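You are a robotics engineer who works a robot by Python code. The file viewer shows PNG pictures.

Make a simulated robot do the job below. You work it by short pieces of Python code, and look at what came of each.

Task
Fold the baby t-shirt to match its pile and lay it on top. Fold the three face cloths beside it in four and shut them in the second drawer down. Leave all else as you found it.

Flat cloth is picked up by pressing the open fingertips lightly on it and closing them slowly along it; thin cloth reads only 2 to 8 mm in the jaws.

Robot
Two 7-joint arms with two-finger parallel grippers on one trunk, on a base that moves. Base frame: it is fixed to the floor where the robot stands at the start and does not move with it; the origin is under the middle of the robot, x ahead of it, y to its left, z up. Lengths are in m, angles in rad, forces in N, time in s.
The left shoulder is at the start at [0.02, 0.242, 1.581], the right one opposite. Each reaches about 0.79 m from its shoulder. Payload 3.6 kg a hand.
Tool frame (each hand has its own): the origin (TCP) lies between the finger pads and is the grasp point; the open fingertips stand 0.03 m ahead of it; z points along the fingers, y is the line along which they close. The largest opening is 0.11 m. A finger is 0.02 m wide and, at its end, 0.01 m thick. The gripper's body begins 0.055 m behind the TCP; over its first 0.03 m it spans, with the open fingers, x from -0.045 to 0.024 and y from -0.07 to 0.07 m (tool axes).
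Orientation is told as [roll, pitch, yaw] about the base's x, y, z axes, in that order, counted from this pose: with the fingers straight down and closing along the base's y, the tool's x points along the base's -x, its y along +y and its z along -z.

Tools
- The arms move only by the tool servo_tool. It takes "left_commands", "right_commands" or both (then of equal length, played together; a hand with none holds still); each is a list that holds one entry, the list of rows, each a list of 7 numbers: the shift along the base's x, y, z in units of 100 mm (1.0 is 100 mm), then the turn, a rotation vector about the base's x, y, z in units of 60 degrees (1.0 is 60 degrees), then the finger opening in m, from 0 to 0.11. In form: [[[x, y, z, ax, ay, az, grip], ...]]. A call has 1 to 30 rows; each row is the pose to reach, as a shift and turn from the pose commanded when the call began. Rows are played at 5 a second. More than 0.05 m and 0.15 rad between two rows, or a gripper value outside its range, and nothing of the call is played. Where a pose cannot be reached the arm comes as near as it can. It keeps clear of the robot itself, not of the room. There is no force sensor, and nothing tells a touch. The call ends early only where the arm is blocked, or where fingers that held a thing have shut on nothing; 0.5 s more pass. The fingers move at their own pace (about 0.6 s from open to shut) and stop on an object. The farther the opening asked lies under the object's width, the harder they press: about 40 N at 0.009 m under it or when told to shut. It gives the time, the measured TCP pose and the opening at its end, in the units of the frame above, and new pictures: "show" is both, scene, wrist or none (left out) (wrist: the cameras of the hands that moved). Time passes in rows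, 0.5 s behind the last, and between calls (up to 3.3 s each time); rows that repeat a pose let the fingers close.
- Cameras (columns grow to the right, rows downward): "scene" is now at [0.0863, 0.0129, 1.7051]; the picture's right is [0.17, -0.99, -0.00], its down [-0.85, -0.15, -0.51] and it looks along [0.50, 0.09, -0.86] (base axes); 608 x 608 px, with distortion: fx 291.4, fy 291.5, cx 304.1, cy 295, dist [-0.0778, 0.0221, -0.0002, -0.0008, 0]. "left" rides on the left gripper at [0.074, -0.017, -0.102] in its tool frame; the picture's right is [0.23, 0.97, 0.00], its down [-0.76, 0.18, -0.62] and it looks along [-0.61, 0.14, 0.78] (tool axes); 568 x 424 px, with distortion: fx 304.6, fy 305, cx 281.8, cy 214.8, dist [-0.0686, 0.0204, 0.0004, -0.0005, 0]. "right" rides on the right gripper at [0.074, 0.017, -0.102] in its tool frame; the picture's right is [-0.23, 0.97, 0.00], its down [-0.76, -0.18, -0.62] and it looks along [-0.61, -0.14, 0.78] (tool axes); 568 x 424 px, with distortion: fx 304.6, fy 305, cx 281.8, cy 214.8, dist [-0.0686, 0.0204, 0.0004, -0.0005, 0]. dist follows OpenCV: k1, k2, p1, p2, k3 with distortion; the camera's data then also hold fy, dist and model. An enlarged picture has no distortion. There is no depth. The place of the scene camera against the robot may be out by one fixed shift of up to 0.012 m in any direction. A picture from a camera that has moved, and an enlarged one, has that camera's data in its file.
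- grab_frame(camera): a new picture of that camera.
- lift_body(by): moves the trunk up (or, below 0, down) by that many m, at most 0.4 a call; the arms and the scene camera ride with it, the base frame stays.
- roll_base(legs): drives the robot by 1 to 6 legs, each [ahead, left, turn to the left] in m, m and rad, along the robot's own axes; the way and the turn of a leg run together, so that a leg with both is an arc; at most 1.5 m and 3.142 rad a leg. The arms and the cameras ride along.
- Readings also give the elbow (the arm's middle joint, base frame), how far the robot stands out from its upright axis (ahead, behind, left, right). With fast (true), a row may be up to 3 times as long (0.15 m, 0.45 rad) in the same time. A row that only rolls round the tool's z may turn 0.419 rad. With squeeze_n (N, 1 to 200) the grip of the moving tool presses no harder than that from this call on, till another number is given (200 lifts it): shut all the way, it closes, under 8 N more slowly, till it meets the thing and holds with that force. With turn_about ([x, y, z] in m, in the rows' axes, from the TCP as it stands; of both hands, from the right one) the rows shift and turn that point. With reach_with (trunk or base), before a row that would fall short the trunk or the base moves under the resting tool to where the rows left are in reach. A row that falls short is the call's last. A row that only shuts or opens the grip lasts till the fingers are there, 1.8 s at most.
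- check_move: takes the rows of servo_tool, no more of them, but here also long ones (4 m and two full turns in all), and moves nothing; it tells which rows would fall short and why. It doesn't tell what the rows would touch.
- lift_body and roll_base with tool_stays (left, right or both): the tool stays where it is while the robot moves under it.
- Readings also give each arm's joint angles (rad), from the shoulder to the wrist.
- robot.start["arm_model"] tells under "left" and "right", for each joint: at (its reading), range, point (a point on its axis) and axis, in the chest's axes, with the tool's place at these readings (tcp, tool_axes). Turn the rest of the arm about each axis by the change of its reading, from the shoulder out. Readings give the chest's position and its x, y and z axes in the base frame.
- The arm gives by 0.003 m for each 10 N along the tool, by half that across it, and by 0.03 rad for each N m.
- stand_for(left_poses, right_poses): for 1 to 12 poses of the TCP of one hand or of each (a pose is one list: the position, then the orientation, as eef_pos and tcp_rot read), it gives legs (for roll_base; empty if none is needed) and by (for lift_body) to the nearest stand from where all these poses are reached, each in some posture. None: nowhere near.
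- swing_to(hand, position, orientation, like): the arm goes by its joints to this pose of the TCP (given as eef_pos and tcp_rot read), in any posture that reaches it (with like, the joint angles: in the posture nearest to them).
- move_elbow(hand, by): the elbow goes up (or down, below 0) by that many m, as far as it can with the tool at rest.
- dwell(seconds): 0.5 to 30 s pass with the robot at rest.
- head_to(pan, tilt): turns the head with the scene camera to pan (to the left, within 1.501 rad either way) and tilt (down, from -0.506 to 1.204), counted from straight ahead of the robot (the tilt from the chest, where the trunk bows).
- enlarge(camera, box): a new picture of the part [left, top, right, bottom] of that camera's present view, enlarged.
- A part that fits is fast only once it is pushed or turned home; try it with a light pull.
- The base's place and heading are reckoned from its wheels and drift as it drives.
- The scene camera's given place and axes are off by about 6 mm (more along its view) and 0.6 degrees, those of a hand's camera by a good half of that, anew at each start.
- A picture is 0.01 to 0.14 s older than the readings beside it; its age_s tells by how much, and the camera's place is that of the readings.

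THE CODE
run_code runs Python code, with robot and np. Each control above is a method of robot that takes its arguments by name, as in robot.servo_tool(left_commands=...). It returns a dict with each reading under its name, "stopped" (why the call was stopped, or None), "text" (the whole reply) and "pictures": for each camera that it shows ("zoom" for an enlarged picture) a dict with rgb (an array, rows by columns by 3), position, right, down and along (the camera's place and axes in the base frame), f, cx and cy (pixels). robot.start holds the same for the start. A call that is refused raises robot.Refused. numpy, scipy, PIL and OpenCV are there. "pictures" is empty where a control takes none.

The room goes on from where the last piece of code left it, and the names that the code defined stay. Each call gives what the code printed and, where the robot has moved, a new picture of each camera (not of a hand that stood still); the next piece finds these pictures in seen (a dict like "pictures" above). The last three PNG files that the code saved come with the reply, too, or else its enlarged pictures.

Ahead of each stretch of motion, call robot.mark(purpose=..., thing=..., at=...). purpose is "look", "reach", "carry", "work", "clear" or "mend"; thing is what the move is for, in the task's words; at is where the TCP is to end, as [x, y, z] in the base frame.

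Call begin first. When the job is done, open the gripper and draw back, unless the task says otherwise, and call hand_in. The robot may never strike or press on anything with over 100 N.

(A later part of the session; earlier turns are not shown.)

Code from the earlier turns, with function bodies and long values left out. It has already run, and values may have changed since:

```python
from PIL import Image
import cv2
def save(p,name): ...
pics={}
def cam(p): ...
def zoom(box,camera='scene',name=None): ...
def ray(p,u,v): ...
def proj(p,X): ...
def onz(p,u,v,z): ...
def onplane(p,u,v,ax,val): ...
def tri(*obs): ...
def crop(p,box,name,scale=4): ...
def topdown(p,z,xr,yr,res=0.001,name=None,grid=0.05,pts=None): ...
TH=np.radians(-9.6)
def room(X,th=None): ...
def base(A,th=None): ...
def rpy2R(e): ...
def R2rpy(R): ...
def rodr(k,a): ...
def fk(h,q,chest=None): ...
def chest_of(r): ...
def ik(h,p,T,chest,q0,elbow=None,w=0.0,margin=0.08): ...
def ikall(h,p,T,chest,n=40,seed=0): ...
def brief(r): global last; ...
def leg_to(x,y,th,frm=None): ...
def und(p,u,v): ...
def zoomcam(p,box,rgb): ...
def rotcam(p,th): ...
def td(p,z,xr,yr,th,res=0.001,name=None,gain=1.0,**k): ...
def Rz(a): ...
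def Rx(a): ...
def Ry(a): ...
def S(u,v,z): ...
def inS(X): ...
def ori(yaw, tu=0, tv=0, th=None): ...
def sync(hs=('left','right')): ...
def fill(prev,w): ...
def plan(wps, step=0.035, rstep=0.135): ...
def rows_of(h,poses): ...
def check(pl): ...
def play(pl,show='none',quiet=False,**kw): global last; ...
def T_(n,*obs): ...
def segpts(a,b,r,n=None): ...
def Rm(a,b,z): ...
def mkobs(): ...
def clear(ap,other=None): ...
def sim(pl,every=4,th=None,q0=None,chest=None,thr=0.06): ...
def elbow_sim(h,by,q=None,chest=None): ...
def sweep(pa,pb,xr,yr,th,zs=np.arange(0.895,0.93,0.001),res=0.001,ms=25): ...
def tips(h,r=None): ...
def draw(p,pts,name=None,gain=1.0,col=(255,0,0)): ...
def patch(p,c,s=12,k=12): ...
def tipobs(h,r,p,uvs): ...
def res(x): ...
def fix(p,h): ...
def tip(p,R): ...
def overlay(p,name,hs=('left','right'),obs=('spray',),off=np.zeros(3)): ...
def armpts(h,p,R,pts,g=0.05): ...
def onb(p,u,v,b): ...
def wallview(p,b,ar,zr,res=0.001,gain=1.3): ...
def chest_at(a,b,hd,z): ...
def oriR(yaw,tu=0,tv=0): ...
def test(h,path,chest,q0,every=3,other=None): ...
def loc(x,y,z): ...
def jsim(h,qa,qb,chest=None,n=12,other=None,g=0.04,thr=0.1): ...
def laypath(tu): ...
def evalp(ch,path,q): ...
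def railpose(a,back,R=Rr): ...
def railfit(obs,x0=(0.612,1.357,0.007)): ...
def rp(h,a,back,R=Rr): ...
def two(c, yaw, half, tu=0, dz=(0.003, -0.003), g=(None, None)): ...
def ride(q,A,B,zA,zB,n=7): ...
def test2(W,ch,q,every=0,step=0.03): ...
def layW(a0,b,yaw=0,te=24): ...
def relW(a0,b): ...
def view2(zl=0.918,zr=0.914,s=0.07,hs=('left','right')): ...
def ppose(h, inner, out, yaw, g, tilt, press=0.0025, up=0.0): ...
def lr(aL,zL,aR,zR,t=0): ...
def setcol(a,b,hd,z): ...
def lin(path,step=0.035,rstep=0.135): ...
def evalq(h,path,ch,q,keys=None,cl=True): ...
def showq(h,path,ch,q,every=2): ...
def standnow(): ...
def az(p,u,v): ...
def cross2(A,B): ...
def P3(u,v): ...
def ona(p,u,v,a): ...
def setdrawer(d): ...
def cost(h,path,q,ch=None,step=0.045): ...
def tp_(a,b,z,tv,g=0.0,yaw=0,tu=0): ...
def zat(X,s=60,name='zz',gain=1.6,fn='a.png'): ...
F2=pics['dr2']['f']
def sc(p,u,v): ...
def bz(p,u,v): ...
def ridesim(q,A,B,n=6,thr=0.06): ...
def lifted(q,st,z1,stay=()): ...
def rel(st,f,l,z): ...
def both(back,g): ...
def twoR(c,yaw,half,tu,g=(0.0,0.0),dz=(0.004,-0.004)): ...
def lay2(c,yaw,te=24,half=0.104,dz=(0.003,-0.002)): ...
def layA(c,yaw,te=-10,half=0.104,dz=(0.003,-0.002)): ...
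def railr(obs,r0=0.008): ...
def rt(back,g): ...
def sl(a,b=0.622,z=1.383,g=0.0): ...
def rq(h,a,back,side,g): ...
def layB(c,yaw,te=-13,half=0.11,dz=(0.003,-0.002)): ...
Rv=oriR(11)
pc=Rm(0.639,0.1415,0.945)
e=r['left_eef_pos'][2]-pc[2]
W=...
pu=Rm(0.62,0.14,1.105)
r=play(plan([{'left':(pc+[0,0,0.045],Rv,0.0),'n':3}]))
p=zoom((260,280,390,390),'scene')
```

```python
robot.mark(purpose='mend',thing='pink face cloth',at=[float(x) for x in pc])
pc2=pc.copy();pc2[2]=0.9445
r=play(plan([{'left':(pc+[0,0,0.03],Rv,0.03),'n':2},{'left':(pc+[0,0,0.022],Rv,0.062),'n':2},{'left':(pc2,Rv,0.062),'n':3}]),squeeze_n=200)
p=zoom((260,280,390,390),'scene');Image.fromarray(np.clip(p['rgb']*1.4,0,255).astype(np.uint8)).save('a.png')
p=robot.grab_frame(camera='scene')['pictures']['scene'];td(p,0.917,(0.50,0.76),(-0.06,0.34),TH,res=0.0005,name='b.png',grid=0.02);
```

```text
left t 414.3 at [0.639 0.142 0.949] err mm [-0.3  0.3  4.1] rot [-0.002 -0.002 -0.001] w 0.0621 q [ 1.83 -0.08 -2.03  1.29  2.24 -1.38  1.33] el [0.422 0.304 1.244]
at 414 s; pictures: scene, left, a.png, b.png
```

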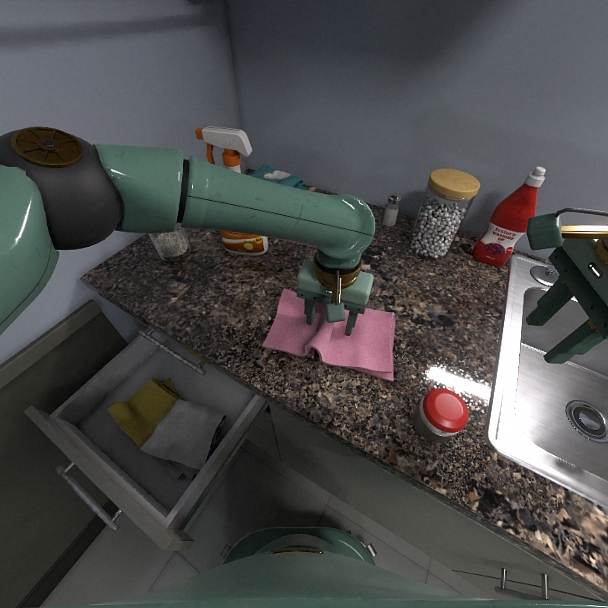

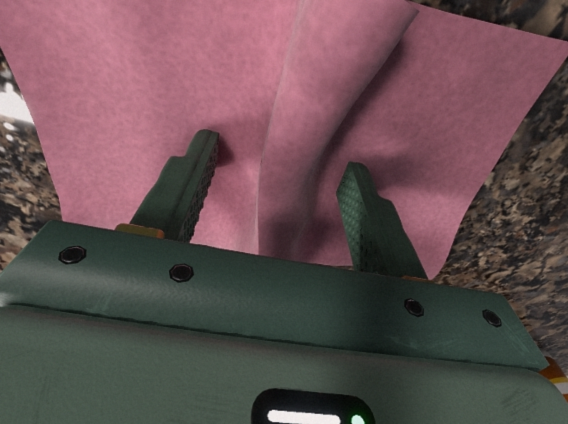

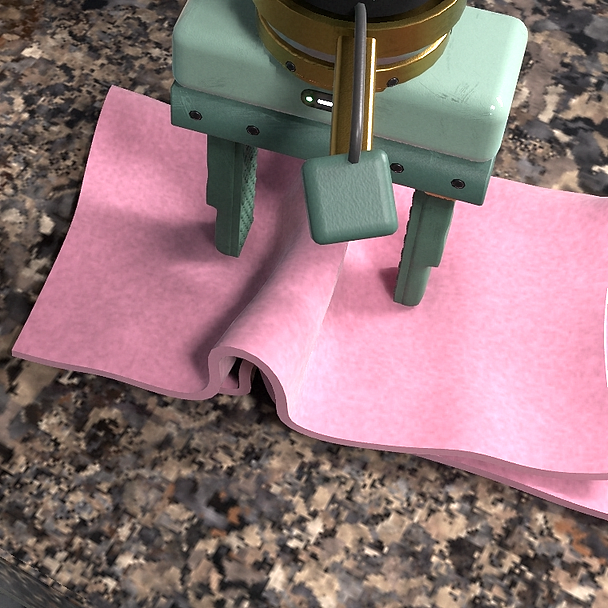

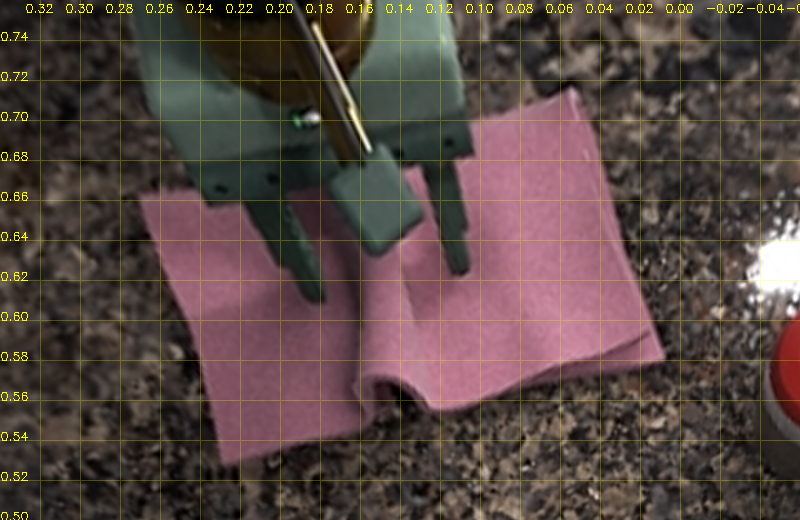

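```python
Rv=oriR(16);pc=Rm(0.6405,0.1345,0.9447)
r=play(plan([{'left':(pc2+[0,0,0.011],oriR(11),0.058),'n':1},{'left':(pc+[0,0,0.011],Rv,0.052),'n':2},{'left':(pc,Rv,0.052),'n':2}]))
robot.mark(purpose='work',thing='pink face cloth',at=[float(x) for x in pc])
W=[{'left':(pc+[0,0,0.0002],Rv,0.016),'n':7},{'left':(pc+[0,0,0.0006],Rv,0.0),'n':2},{'left':(pc+[0,0,0.0006],Rv,0.0),'n':1}]
r=play(plan(W),squeeze_n=40)
p=zoom((260,280,390,390),'scene');Image.fromarray(np.clip(p['rgb']*1.4,0,255).astype(np.uint8)).save('a.png')
```

```text
left t 415.6 at [0.64  0.135 0.949] err mm [-0.   0.5  4.1] rot [ 0.    -0.002  0.005] w 0.0512 q [ 1.83 -0.1  -2.04  1.27  2.25 -1.37  1.42] el [0.424 0.297 1.245]
left t 422.9 at [0.642 0.135 0.95 ] err mm [1.2 0.6 4.8] rot [ 0.002 -0.002  0.003] w 0.0115 q [ 1.83 -0.1  -2.03  1.26  2.26 -1.38  1.42] el [0.426 0.296 1.245]
at 423 s; pictures: scene, left, a.png
```

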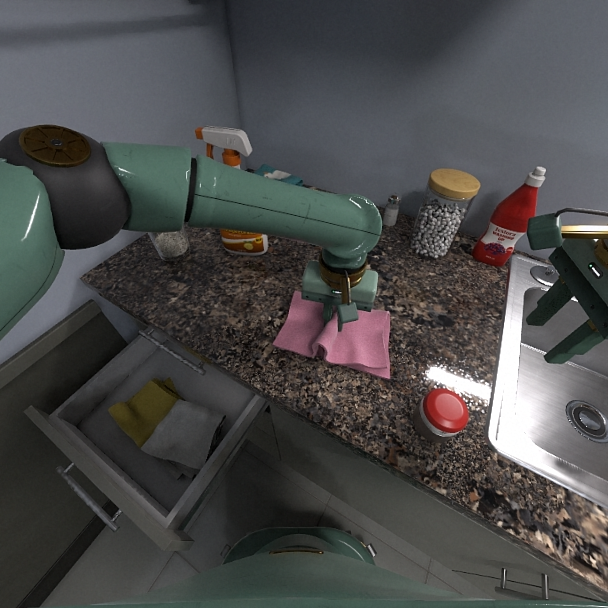

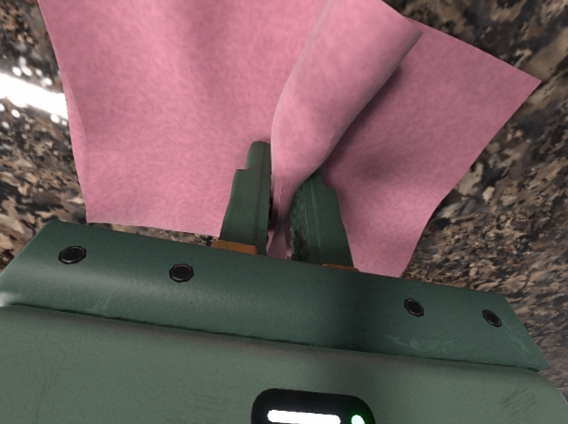

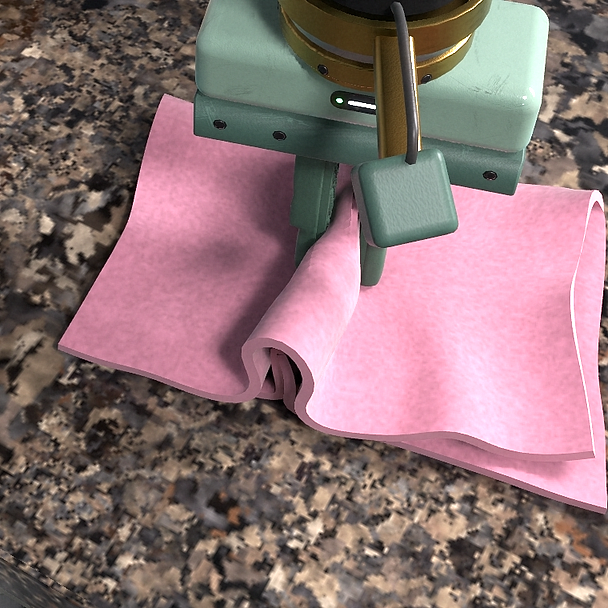

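```python
pu=Rm(0.615,0.14,1.09)
robot.mark(purpose='work',thing='pink face cloth',at=[float(x) for x in pu])
r=play(plan([{'left':(pc+[0,0,0.03],Rv,0.0),'n':2},{'left':(pu,oriR(12),0.0),'step':0.022}]))
zat(pu-[0,0,0.08],s=70,gain=1.2);
```

```text
left t 425.1 at [0.615 0.141 1.09 ] err mm [-0.1  0.6 -0.3] rot [ 0.    -0.002  0.001] w 0.01 q [ 2.11  0.02 -1.91  1.44  2.51 -1.58  1.44] el [0.392 0.317 1.336]
at 425 s; pictures: scene, left, a.png
```

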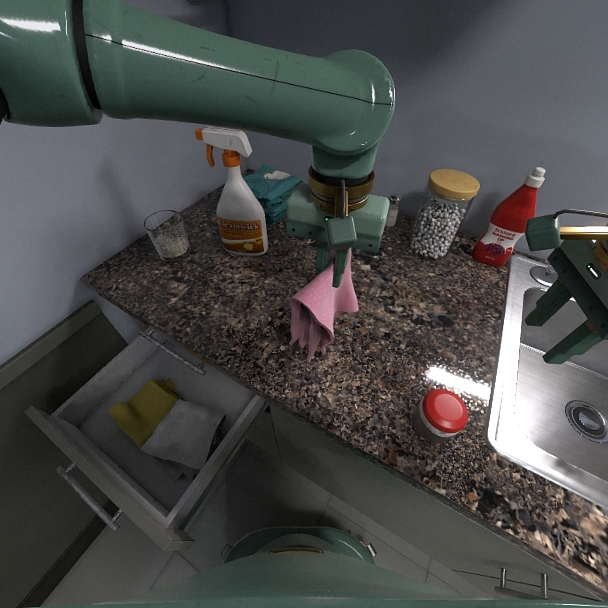

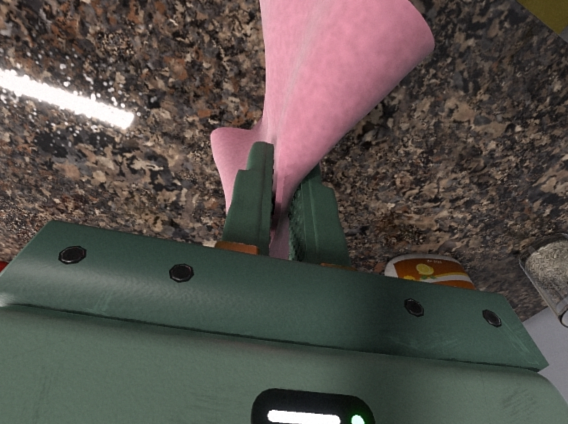

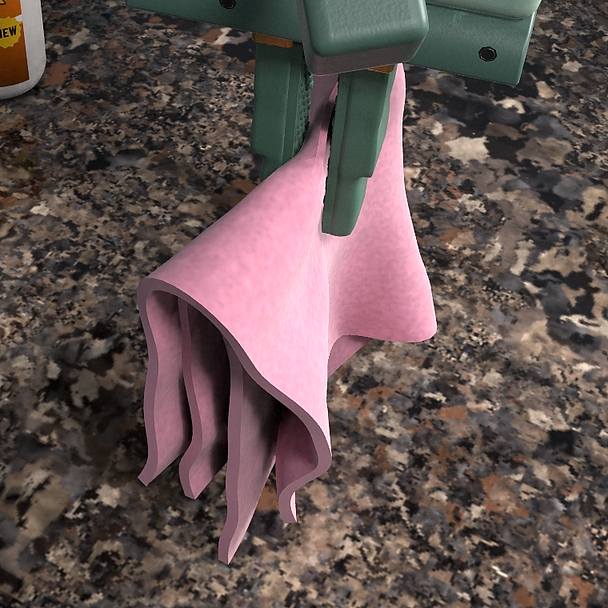

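```python
A_=0.378
Wc=[{'left':(Rm(0.50,0.21,1.09),oriR(6,tv=3),0.0)},{'left':(Rm(0.41,0.33,1.075),oriR(0,tv=10),0.0)},{'left':tp_(0.37,0.43,0.96,22)},{'left':tp_(0.37,0.50,0.86,33)},{'left':tp_(A_,0.55,0.79,40)}]
Wl=[{'left':tp_(A_,0.555,0.755,40)},{'left':tp_(A_,0.535,0.73,40)},{'left':tp_(A_,0.505,0.705,40)},{'left':tp_(A_,0.475,0.687,41)},{'left':tp_(A_,0.455,0.68,42)},{'left':tp_(A_,0.41,0.715,42,0.03)}]
pl=plan(Wc+Wl,step=0.035);sim(pl,every=4);c=check(pl)
if 'every row' in c['text']:
    robot.mark(purpose='carry',thing='pink face cloth',at=[float(x) for x in Wl[-2]['left'][0]])
    r=play(plan(Wc,step=0.035))
    z=zat(Rm(0.385,0.54,0.72),s=70,gain=1.6)
    w=fix(robot.grab_frame(camera='left')['pictures']['left'],'left')
    Image.fromarray(cv2.resize(np.clip(w['rgb']*1.8,0,255).astype(np.uint8),None,fx=1.5,fy=1.5)).save('w.png')
```

```text
l 0 tcp [0.586 0.158 1.09 ] q [ 2.14  0.11 -1.91  1.6   2.48 -1.56  1.46] el [0.374 0.341 1.345] 
l 4 tcp [0.482 0.234 1.087] q [ 2.24  0.47 -1.97  2.07  2.36 -1.55  1.46] el [0.29 0.42 1.36] 
l 8 tcp [0.41  0.33  1.075] q [ 2.31  0.83 -2.1   2.29  2.24 -1.68  1.32] el [0.193 0.473 1.337] 
l 12 tcp [0.37  0.419 0.988] q [ 2.13  1.03 -2.29  2.33  1.74 -1.73  1.32] el [0.149 0.498 1.276] 
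l 16 tcp [0.37  0.484 0.885] q [ 1.82  0.97 -2.37  2.1   1.28 -1.61  1.35] el [0.175 0.501 1.222] 
l 20 tcp [0.378 0.533 0.795] q [ 1.56  0.82 -2.39  1.75  1.03 -1.44  1.37] el [0.214 0.489 1.167] 
l 24 tcp [0.378 0.486 0.728] q [ 1.36  0.66 -2.37  1.62  0.98 -1.45  1.54] el [0.25  0.462 1.114] 
l 28 tcp [0.378 0.412 0.72 ] q [ 1.28  0.52 -2.35  1.68  1.08 -1.71  1.78] el [0.277 0.436 1.087] 
l 29 tcp [0.378 0.39  0.737] q [ 1.3   0.51 -2.33  1.77  1.16 -1.82  1.86] el [0.283 0.434 1.091] 
clear: ['l h1 0.047 wrist@26', 'l drawer 0.050 hand@27', 'l counter 0.047 wrist@23']
check: every row is in reach
left t 431.3 at [0.377 0.531 0.812] err mm [-1.   0.2 -0.6] rot [-0.005  0.001 -0.003] w 0.0097 q [ 1.45  0.94 -2.15  1.81  1.03 -1.58  1.28] el [0.177 0.493 1.152]
at 432 s; pictures: scene, left, a.png, w.png
```

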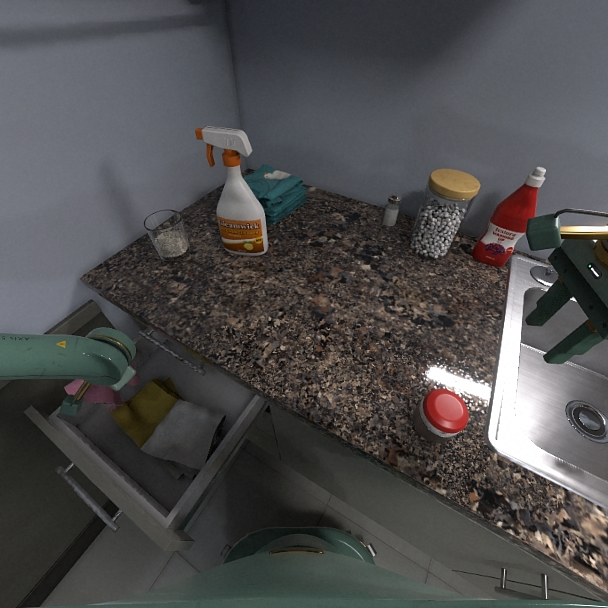

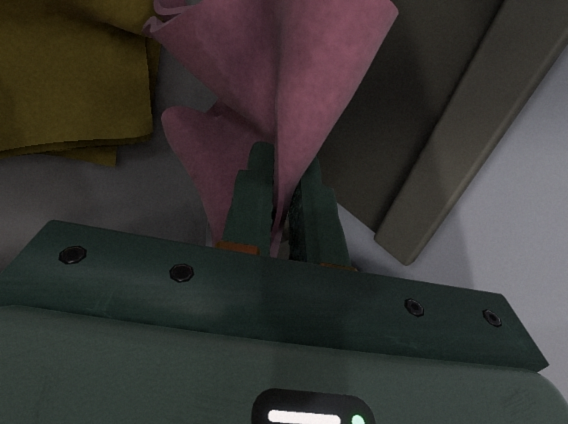

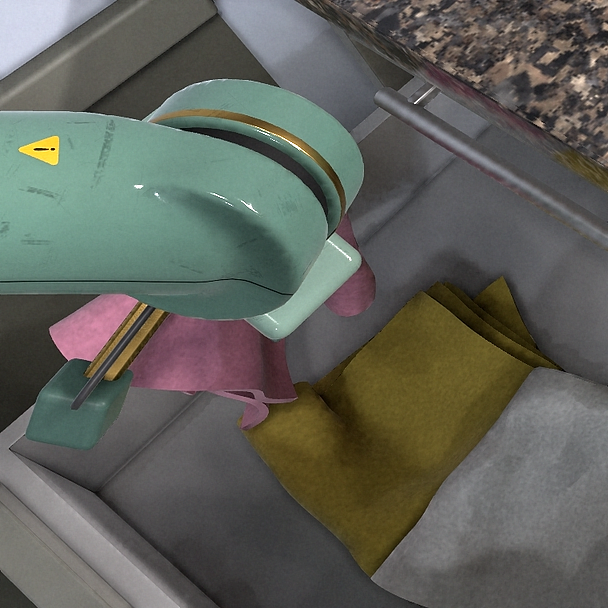

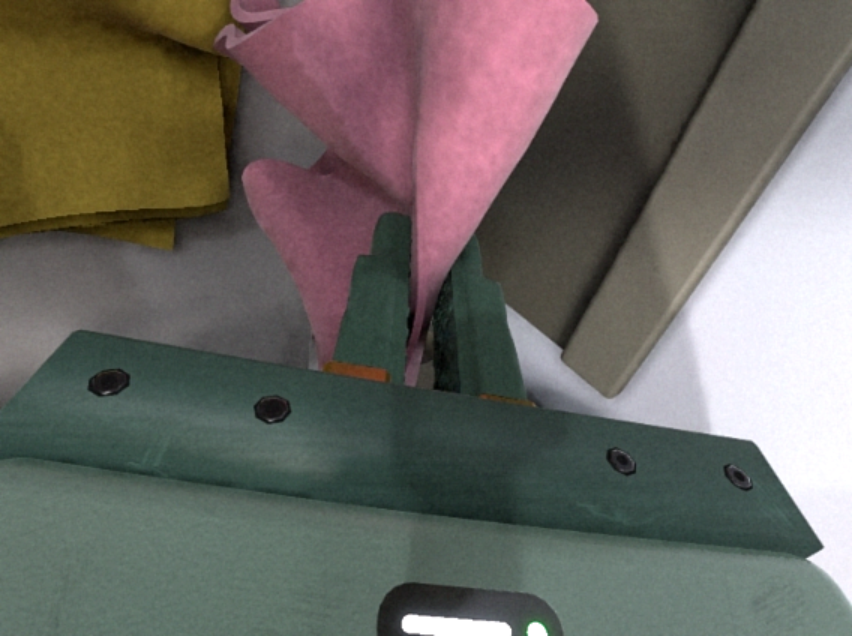

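```python
T_('near lower a',(w,145,29),sc(z,297,399));T_('near lower b',(w,156,8),sc(z,244,422));T_('far lower',(w,165,113),sc(z,352,314));T_('upper bulge',(w,398,12),sc(z,50,330))
T_('yellow far corner',(w,152,135),sc(z,423,292));T_('yellow bottom corner',(w,115,166),sc(z,502,276))
```

```text
near lower a [0.423 0.458 0.685] room [0.341 0.522 0.685] S [0.249 0.572 0.685] [0.0022, 0.0022]
near lower b [0.402 0.452 0.721] room [0.321 0.513 0.721] S [0.231 0.559 0.721] [0.0061, 0.0061]
far lower [0.473 0.459 0.693] room [0.39  0.532 0.693] S [0.296 0.59  0.693] [0.0006, 0.0006]
upper bulge [0.39  0.5   0.817] room [0.301 0.558 0.817] S [0.204 0.6   0.817] [0.0024, 0.0024]
yellow far corner [0.512 0.46  0.648] room [0.428 0.539 0.648] S [0.332 0.603 0.648] [0.0014, 0.0014]
yellow bottom corner [0.544 0.429 0.63 ] room [0.465 0.513 0.63 ] S [0.373 0.584 0.63 ] [0.0001, 0.0001]
at 432 s; pictures: none, as the robot has not moved
```

```python
A_=0.38
Wl=[{'left':tp_(A_,0.568,0.77,42)},{'left':tp_(A_,0.565,0.748,44)},{'left':tp_(A_,0.535,0.737,45)},{'left':tp_(A_,0.50,0.716,45)},{'left':tp_(A_,0.47,0.696,45)},{'left':tp_(A_,0.445,0.683,45)}]
pl=plan(Wl,step=0.02);sim(pl,every=0);r=play(pl)
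z=zat(Rm(0.385,0.50,0.66),s=65,gain=1.6)
w=fix(robot.grab_frame(camera='left')['pictures']['left'],'left')
Image.fromarray(cv2.resize(np.clip(w['rgb']*1.8,0,255).astype(np.uint8),None,fx=1.5,fy=1.5)).save('w.png')
```

```text
l 12 tcp [0.38  0.424 0.704] q [ 1.12  0.57 -2.15  1.59  0.99 -1.79  1.69] el [0.248 0.432 1.054] 
clear: ['l h1 0.045 wrist@10', 'l drawer 0.050 hand@12', 'l counter 0.045 wrist@3']
left t 435.4 at [0.38  0.424 0.704] err mm [-0.5  0.2 -0. ] rot [-0.003  0.001  0.004] w 0.0097 q [ 1.09  0.6  -2.09  1.59  0.97 -1.81  1.67] el [0.239 0.433 1.049]
at 436 s; pictures: scene, left, a.png, w.png
```

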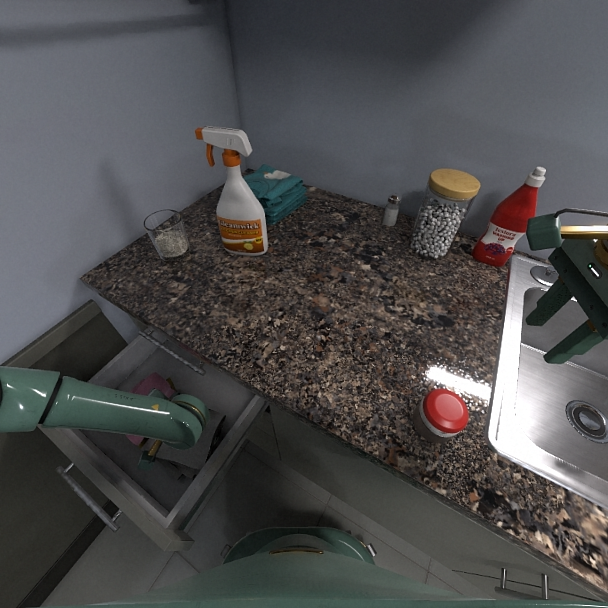

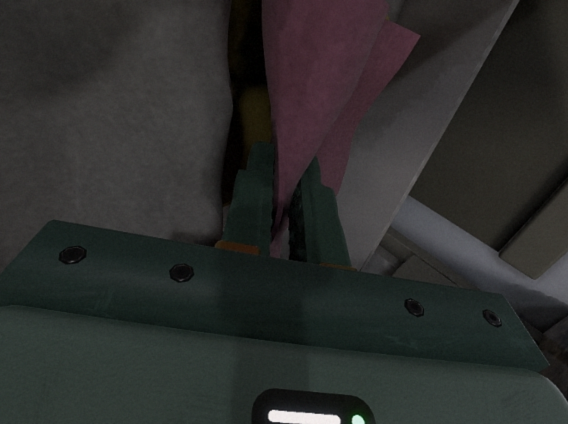

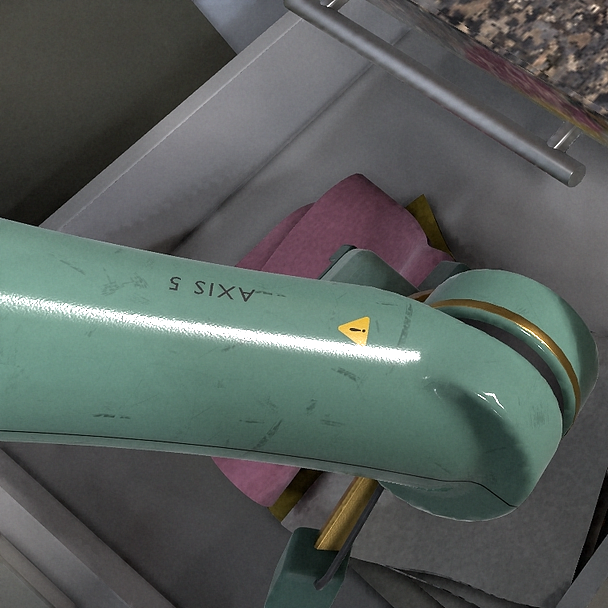

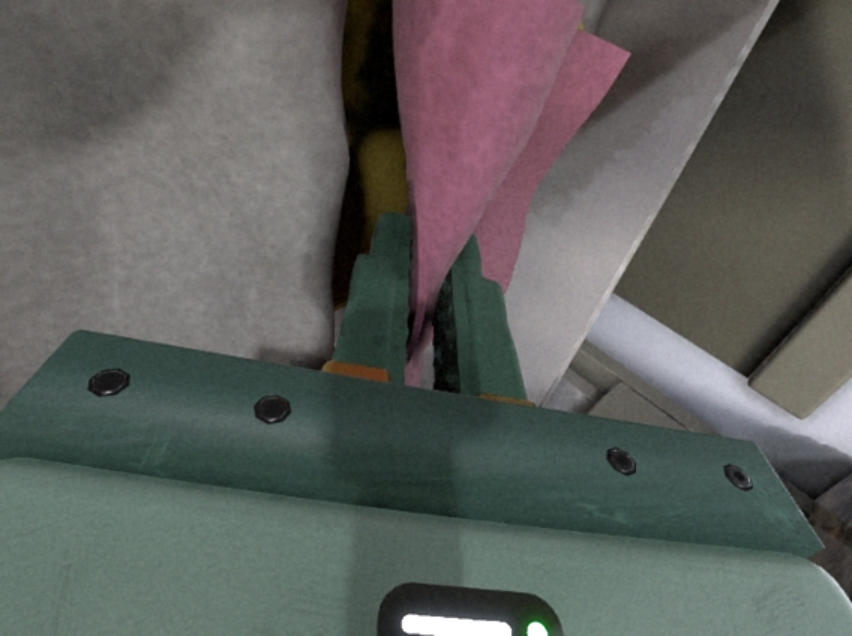

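```python
robot.mark(purpose='clear',thing='pink face cloth',at=[float(x) for x in Rm(0.33,0.36,0.87)])
W=[{'left':tp_(A_,0.432,0.683,45,0.0),'n':2},{'left':tp_(A_,0.43,0.686,45,0.028),'n':3},{'left':tp_(A_,0.385,0.70,45,0.028),'n':3},{'left':tp_(A_,0.365,0.735,40,0.03),'n':2},{'left':tp_(0.345,0.36,0.83,18,0.035,yaw=-8)}]
pl=plan(W,step=0.04);sim(pl,every=0);r=play(pl,squeeze_n=200)
w=fix(robot.grab_frame(camera='left')['pictures']['left'],'left');pics['dl4']=w
td(w,0.66,(0.24,0.52),(0.22,0.66),TH,res=0.0005,name='b.png',grid=0.02,gain=2.0);
p=zoom((200,0,520,200),'left');Image.fromarray(np.clip(p['rgb']*2.2,0,255).astype(np.uint8)).save('a.png')
```

```text
l 13 tcp [0.345 0.351 0.859] q [ 1.33  0.99 -1.89  2.32  1.38 -1.85  1.4 ] el [0.162 0.493 1.139] 
clear: ['l h1 0.047 wrist@0', 'l drawer 0.033 hand@7', 'l counter 0.045 wrist@8']
left t 439.0 at [0.345 0.351 0.858] err mm [ 0.1  0.1 -0.1] rot [-0.001 -0.005 -0.002] w 0.034 q [ 1.34  1.   -1.9   2.32  1.37 -1.85  1.4 ] el [0.161 0.494 1.139]
at 439 s; pictures: scene, left, b.png, a.png
```

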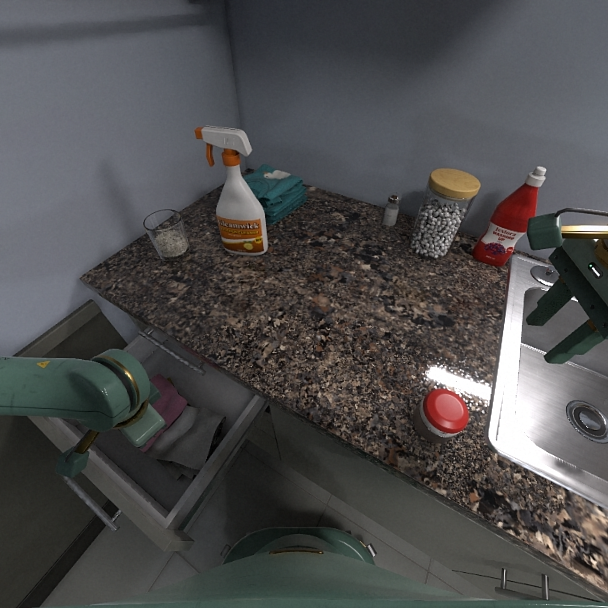

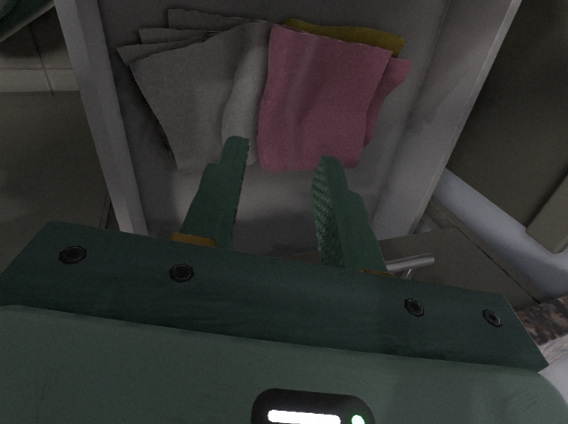

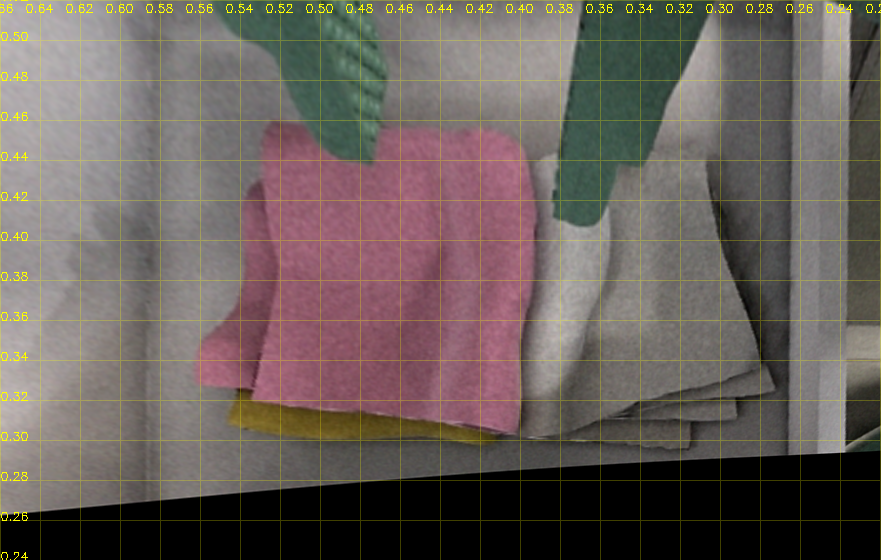

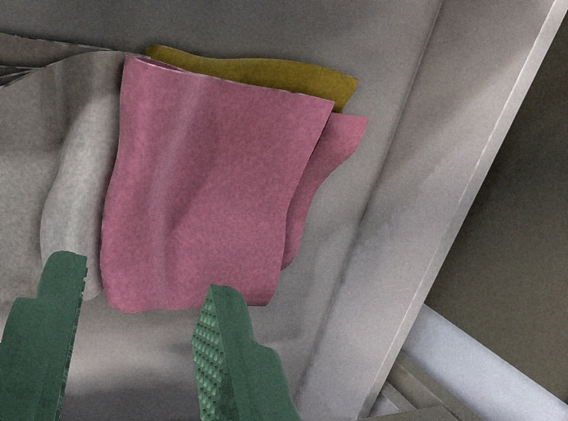

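```python
z=zat(Rm(0.38,0.39,0.66),s=55,gain=2.0,name='gz')
p=fix(zoom((100,0,330,190),'left'),'left');pics['gw']=p;Image.fromarray(cv2.resize(np.clip(p['rgb']*2.4,0,255).astype(np.uint8),None,fx=1.5,fy=1.5,interpolation=cv2.INTER_CUBIC)).save('b.png')
```

```text
at 439 s; pictures: a.png, b.png
```

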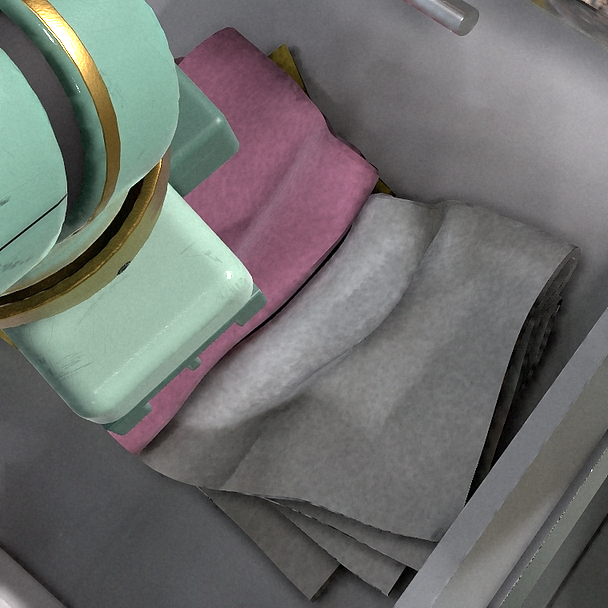

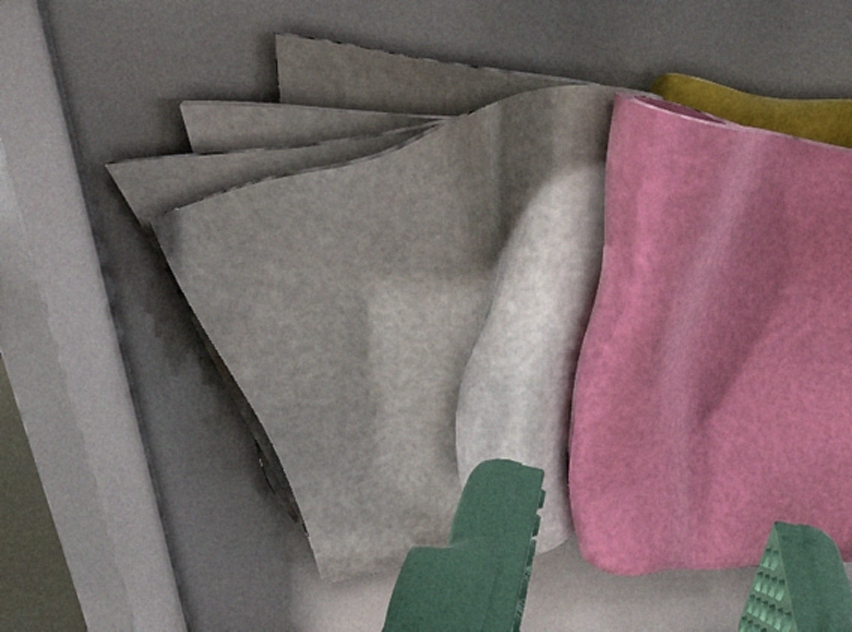

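```python
def tq(b,z,g=0.066): return tp_(0.378,b,z,12,g,yaw=-90)
robot.mark(purpose='mend',thing='face cloths in the drawer',at=[float(x) for x in tq(0.53,0.645)[0]])
W=[{'left':tp_(0.37,0.46,0.76,14,0.066,yaw=-65)},{'left':tq(0.495,0.70)},{'left':tq(0.497,0.66),'n':2},{'left':tq(0.497,0.643),'n':2}]
pl=plan(W,step=0.04);sim(pl,every=0);c=check(plan(W+[{'left':tq(0.535,0.643)}],step=0.04))
if 'every row' in c['text']:
    r=play(pl);z=zat(Rm(0.38,0.45,0.66),s=65,gain=2.0)
```

```text
l 15 tcp [0.378 0.491 0.672] q [ 1.13  0.81 -1.96  1.35  1.21 -0.93 -0.88] el [0.193 0.467 1.08 ] 
clear: ['l h1 0.039 hand@9', 'l counter 0.038 hand@7']
check: every row is in reach
left t 442.7 at [0.379 0.491 0.681] err mm [0.5 0.6 8.3] rot [-0.    -0.01   0.001] w 0.0661 q [ 1.13  0.83 -1.94  1.37  1.2  -0.94 -0.88] el [0.188 0.469 1.084]
at 443 s; pictures: scene, left, a.png
```

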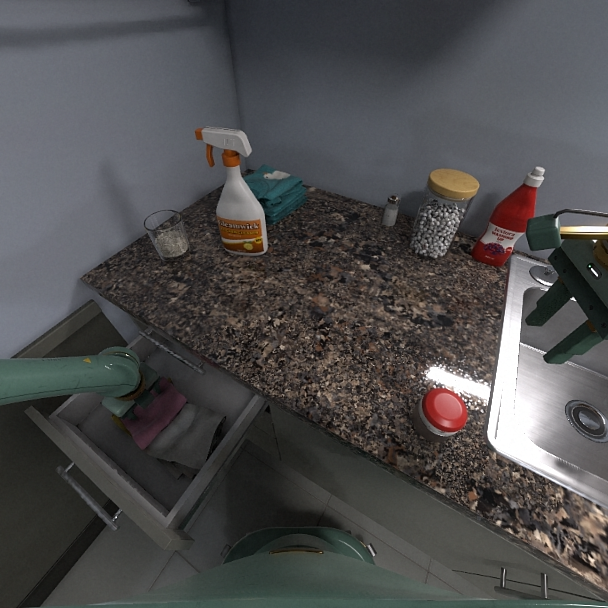

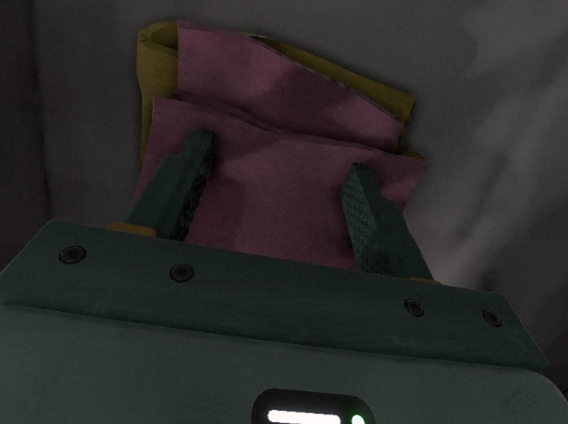

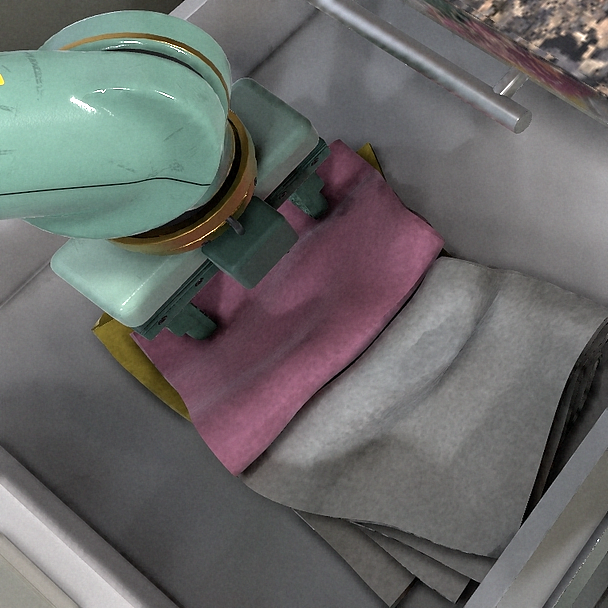

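```python
r=play(plan([{'left':tq(0.497,0.649),'n':1},{'left':tq(0.533,0.649),'n':6}]))
robot.mark(purpose='clear',thing='face cloths in the drawer',at=[float(x) for x in tq(0.52,0.78)[0]])
r=play(plan([{'left':tq(0.532,0.68),'n':2},{'left':tp_(0.345,0.51,0.775,12,0.05,yaw=-90,tu=12)}],step=0.04))
z=zat(Rm(0.38,0.43,0.66),s=65,gain=2.0,name='gz2')
w=fix(robot.grab_frame(camera='left')['pictures']['left'],'left');pics['dl5']=w
Image.fromarray(cv2.resize(np.clip(w['rgb']*2.2,0,255).astype(np.uint8),None,fx=1.5,fy=1.5)).save('w.png')
```

```text
left t 444.4 at [0.379 0.526 0.683] err mm [ 1.3 -1.2  5.1] rot [-0.007 -0.008  0.002] w 0.0661 q [ 1.13  0.84 -1.92  1.26  1.31 -0.89 -1.06] el [0.187 0.471 1.086]
left t 445.9 at [0.338 0.504 0.804] err mm [-0.5  0.5  0.1] rot [ 0.005 -0.    -0.004] w 0.0499 q [ 1.3   1.29 -1.91  1.91  1.07 -0.96 -0.87] el [0.072 0.494 1.163]
at 446 s; pictures: scene, left, a.png, w.png
```

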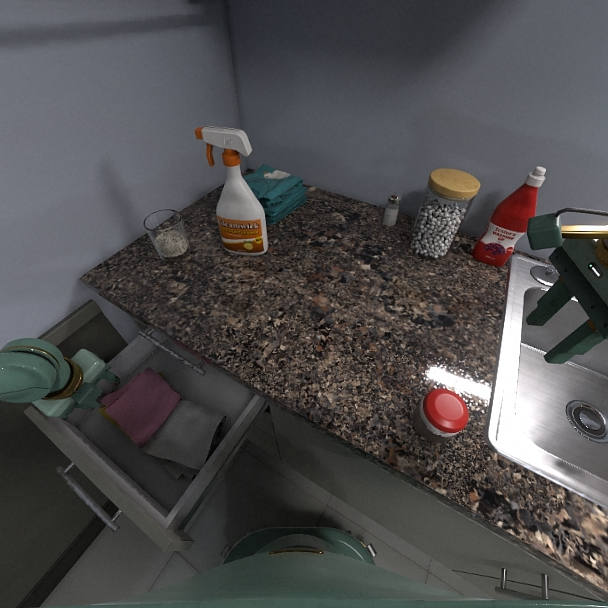

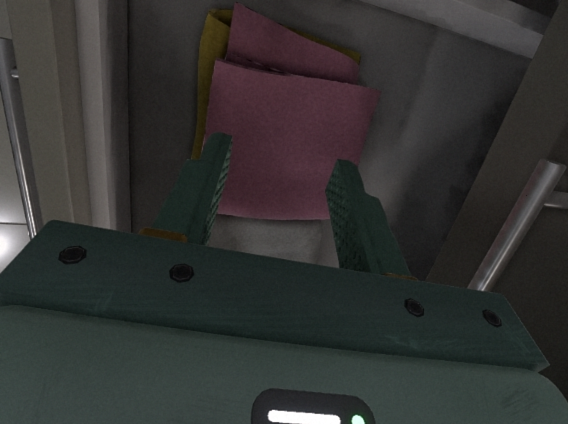

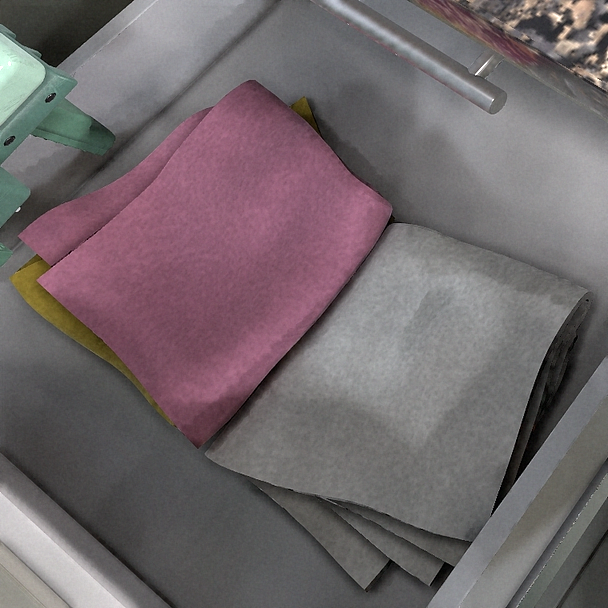

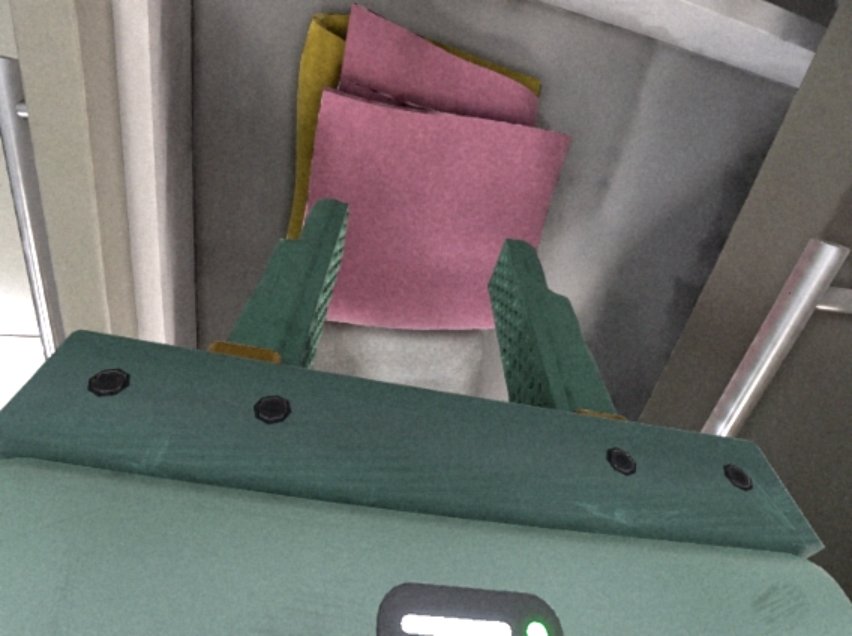

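```python
z=pics['gz2'];w=pics['dl5']
def W15(u,v): return (w,u/1.5,v/1.5)
P={}
P['pink top near']=T_('pink top near',W15(323,90),sc(z,39,281))
P['pink low near']=T_('pink low near',W15(355,5),sc(z,19,237))
P['pink top far']=T_('pink top far',W15(570,135),sc(z,252,79))
T_('pink low far',W15(540,97),sc(z,213,106))
T_('yellow near',W15(313,15),sc(z,12,277))
class C(dict): pass
zc=dict(z);zc['cx']=z['cx']-29*z['f']/F2;zc['cy']=z['cy']+23*z['f']/F2
td(zc,0.655,(0.26,0.50),(0.24,0.64),TH,res=0.0004,name='a.png',grid=0.02,gain=2.0)
td(w,0.66,(0.26,0.50),(0.36,0.66),TH,res=0.0004,name='b.png',grid=0.02,gain=2.2);
```

```text
pink top near [0.399 0.491 0.679] room [0.311 0.55  0.679] S [0.215 0.595 0.679] [0.0024, 0.0024]
pink low near [0.415 0.525 0.672] room [0.322 0.587 0.672] S [0.219 0.633 0.672] [0.0033, 0.0033]
pink top far [0.535 0.469 0.674] room [0.449 0.552 0.674] S [0.351 0.619 0.674] [0.0002, 0.0002]
pink low far [0.517 0.487 0.664] room [0.428 0.567 0.664] S [0.328 0.63  0.664] [0.0021, 0.0021]
yellow near [0.398 0.523 0.658] room [0.305 0.582 0.658] S [0.203 0.624 0.658] [0.0027, 0.0027]
at 446 s; pictures: a.png, b.png
```

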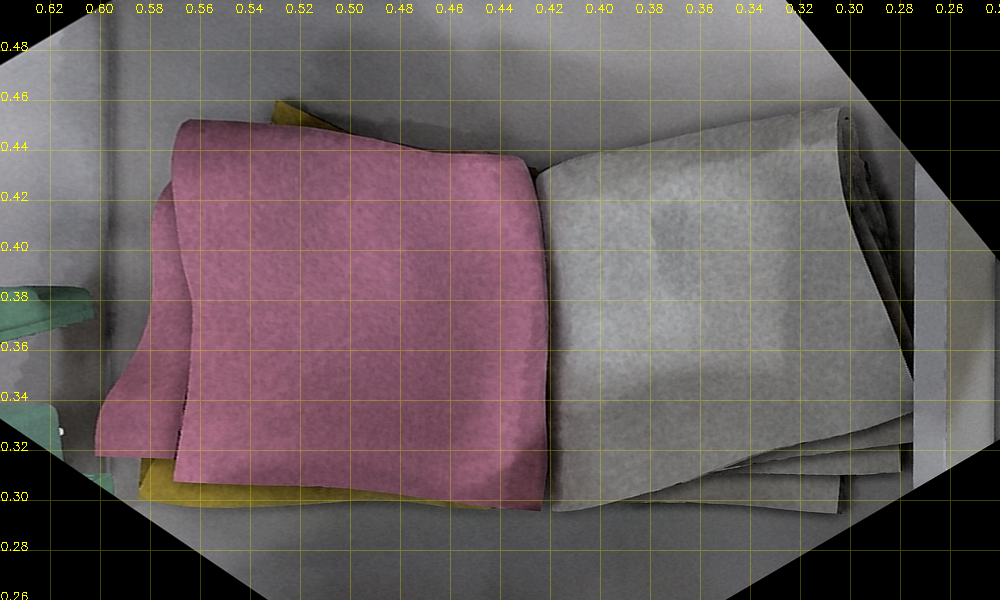

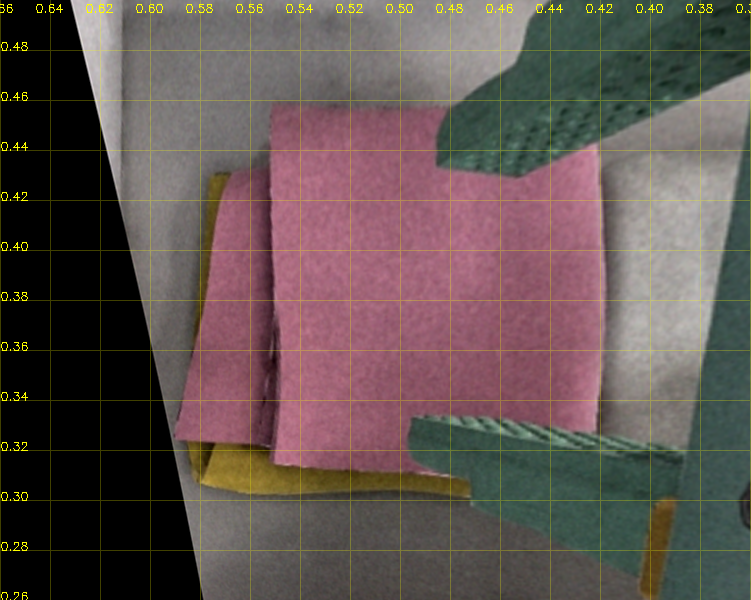

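```python
Rh=oriR(-90,tu=48);HB2=Rm(0.18,0.44,0.664);pe=HB2-Rh[:,2]*0.018
print('bar now (scene)',room(onz(*sc(robot.grab_frame(camera='scene')['pictures']['scene'],57,468),0.664)))
for tv1 in (0,12):
    W=[{'left':tp_(0.24,0.47,0.785,tv1,0.036,yaw=-90,tu=28)},{'left':tp_(0.15,0.445,0.76,tv1/2,0.033,yaw=-90,tu=42)},{'left':(pe-Rh[:,2]*0.055,Rh,0.033)}]
    W2=[{'left':(pe,Rh,0.031)},{'left':(pe+Rm(0.3,0,0),Rh,0.0)},{'left':(pe+Rm(0.3,0,0)-Rh[:,2]*0.08,Rh,0.04)}]
    pl=plan(W+W2,step=0.04);sim(pl,every=2);check(pl)
```

```text
bar now (scene) [0.172 0.543 0.664]
l 0 tcp [0.301 0.493 0.806] q [ 1.25  1.44 -1.93  1.99  0.99 -0.75 -0.96] el [0.028 0.484 1.177] 
l 2 tcp [0.226 0.47  0.811] q [ 1.11  1.68 -1.98  2.03  0.98 -0.24 -1.33] el [-0.037  0.455  1.21 ] 
l 4 tcp [0.162 0.453 0.792] q [ 1.48  1.81 -2.54  1.94  0.73  0.17 -1.48] el [-0.076  0.425  1.204] 
l 6 tcp [0.128 0.443 0.748] q [ 1.05  1.49 -2.54  1.7   1.07  0.88 -2.06] el [-0.007  0.468  1.17 ] 
l 8 tcp [0.146 0.44  0.694] q [ 0.86  1.21 -2.52  1.48  1.17  1.14 -2.13] el [0.046 0.472 1.106] 
l 10 tcp [0.204 0.44  0.676] q [ 0.91  1.11 -2.48  1.46  1.3   1.03 -2.12] el [0.075 0.472 1.091] 
l 12 tcp [0.279 0.44  0.676] q [ 1.02  1.04 -2.44  1.49  1.46  0.86 -2.13] el [0.106 0.476 1.089] 
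l 14 tcp [0.354 0.44  0.676] q [ 1.09  0.93 -2.39  1.45  1.63  0.73 -2.14] el [0.145 0.474 1.083] 
l 16 tcp [0.429 0.44  0.676] q [ 1.14  0.79 -2.35  1.34  1.77  0.61 -2.1 ] el [0.19  0.464 1.075] 
l 18 tcp [0.437 0.44  0.703] q [ 1.22  0.84 -2.37  1.45  1.87  0.57 -2.2 ] el [0.186 0.475 1.095] 
l 19 tcp [0.407 0.44  0.73 ] q [ 1.29  0.96 -2.4   1.62  1.89  0.58 -2.3 ] el [0.155 0.488 1.12 ] 
clear: ['l cab 0.056 hand@17', 'l h1 0.047 hand@17', 'l drawer -0.019 wrist@13', 'l h2 -0.007 fing@10']
check: every row is in reach
l 0 tcp [0.301 0.491 0.806] q [ 1.23  1.43 -1.93  2.02  0.85 -0.81 -0.83] el [0.029 0.484 1.174] 
l 2 tcp [0.226 0.465 0.811] q [ 1.11  1.67 -2.05  2.14  0.11 -0.48 -0.47] el [-0.036  0.456  1.206] 
l 4 tcp [0.162 0.45  0.792] q [ 1.4   1.78 -2.54  2.01 -1.32 -0.31  0.73] el [-0.07   0.43   1.206] 
l 6 tcp [0.128 0.441 0.748] q [ 1.03  1.48 -2.54  1.72 -1.52 -0.9   1.43] el [-0.007  0.468  1.169] 
l 8 tcp [0.146 0.44  0.694] q [ 0.86  1.21 -2.51  1.48 -1.36 -1.14  1.63] el [0.045 0.471 1.107] 
l 10 tcp [0.204 0.44  0.676] q [ 0.91  1.11 -2.48  1.46 -1.29 -1.03  1.57] el [0.074 0.472 1.091] 
l 12 tcp [0.279 0.44  0.676] q [ 1.02  1.04 -2.45  1.49 -1.22 -0.87  1.46] el [0.107 0.476 1.089] 
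l 14 tcp [0.354 0.44  0.676] q [ 1.1   0.92 -2.41  1.45 -1.12 -0.74  1.39] el [0.147 0.474 1.083] 
l 16 tcp [0.429 0.44  0.676] q [ 1.15  0.78 -2.37  1.34 -1.05 -0.62  1.36] el [0.192 0.464 1.075] 
l 18 tcp [0.437 0.44  0.703] q [ 1.24  0.83 -2.39  1.45 -0.97 -0.59  1.25] el [0.189 0.475 1.097] 
l 19 tcp [0.407 0.44  0.73 ] q [ 1.31  0.95 -2.44  1.62 -0.95 -0.6   1.16] el [0.159 0.488 1.121] 
clear: ['l cab 0.056 hand@17', 'l h1 0.047 hand@17', 'l drawer -0.019 wrist@13', 'l h2 -0.007 fing@10']
check: every row is in reach
at 446 s; pictures: scene
```

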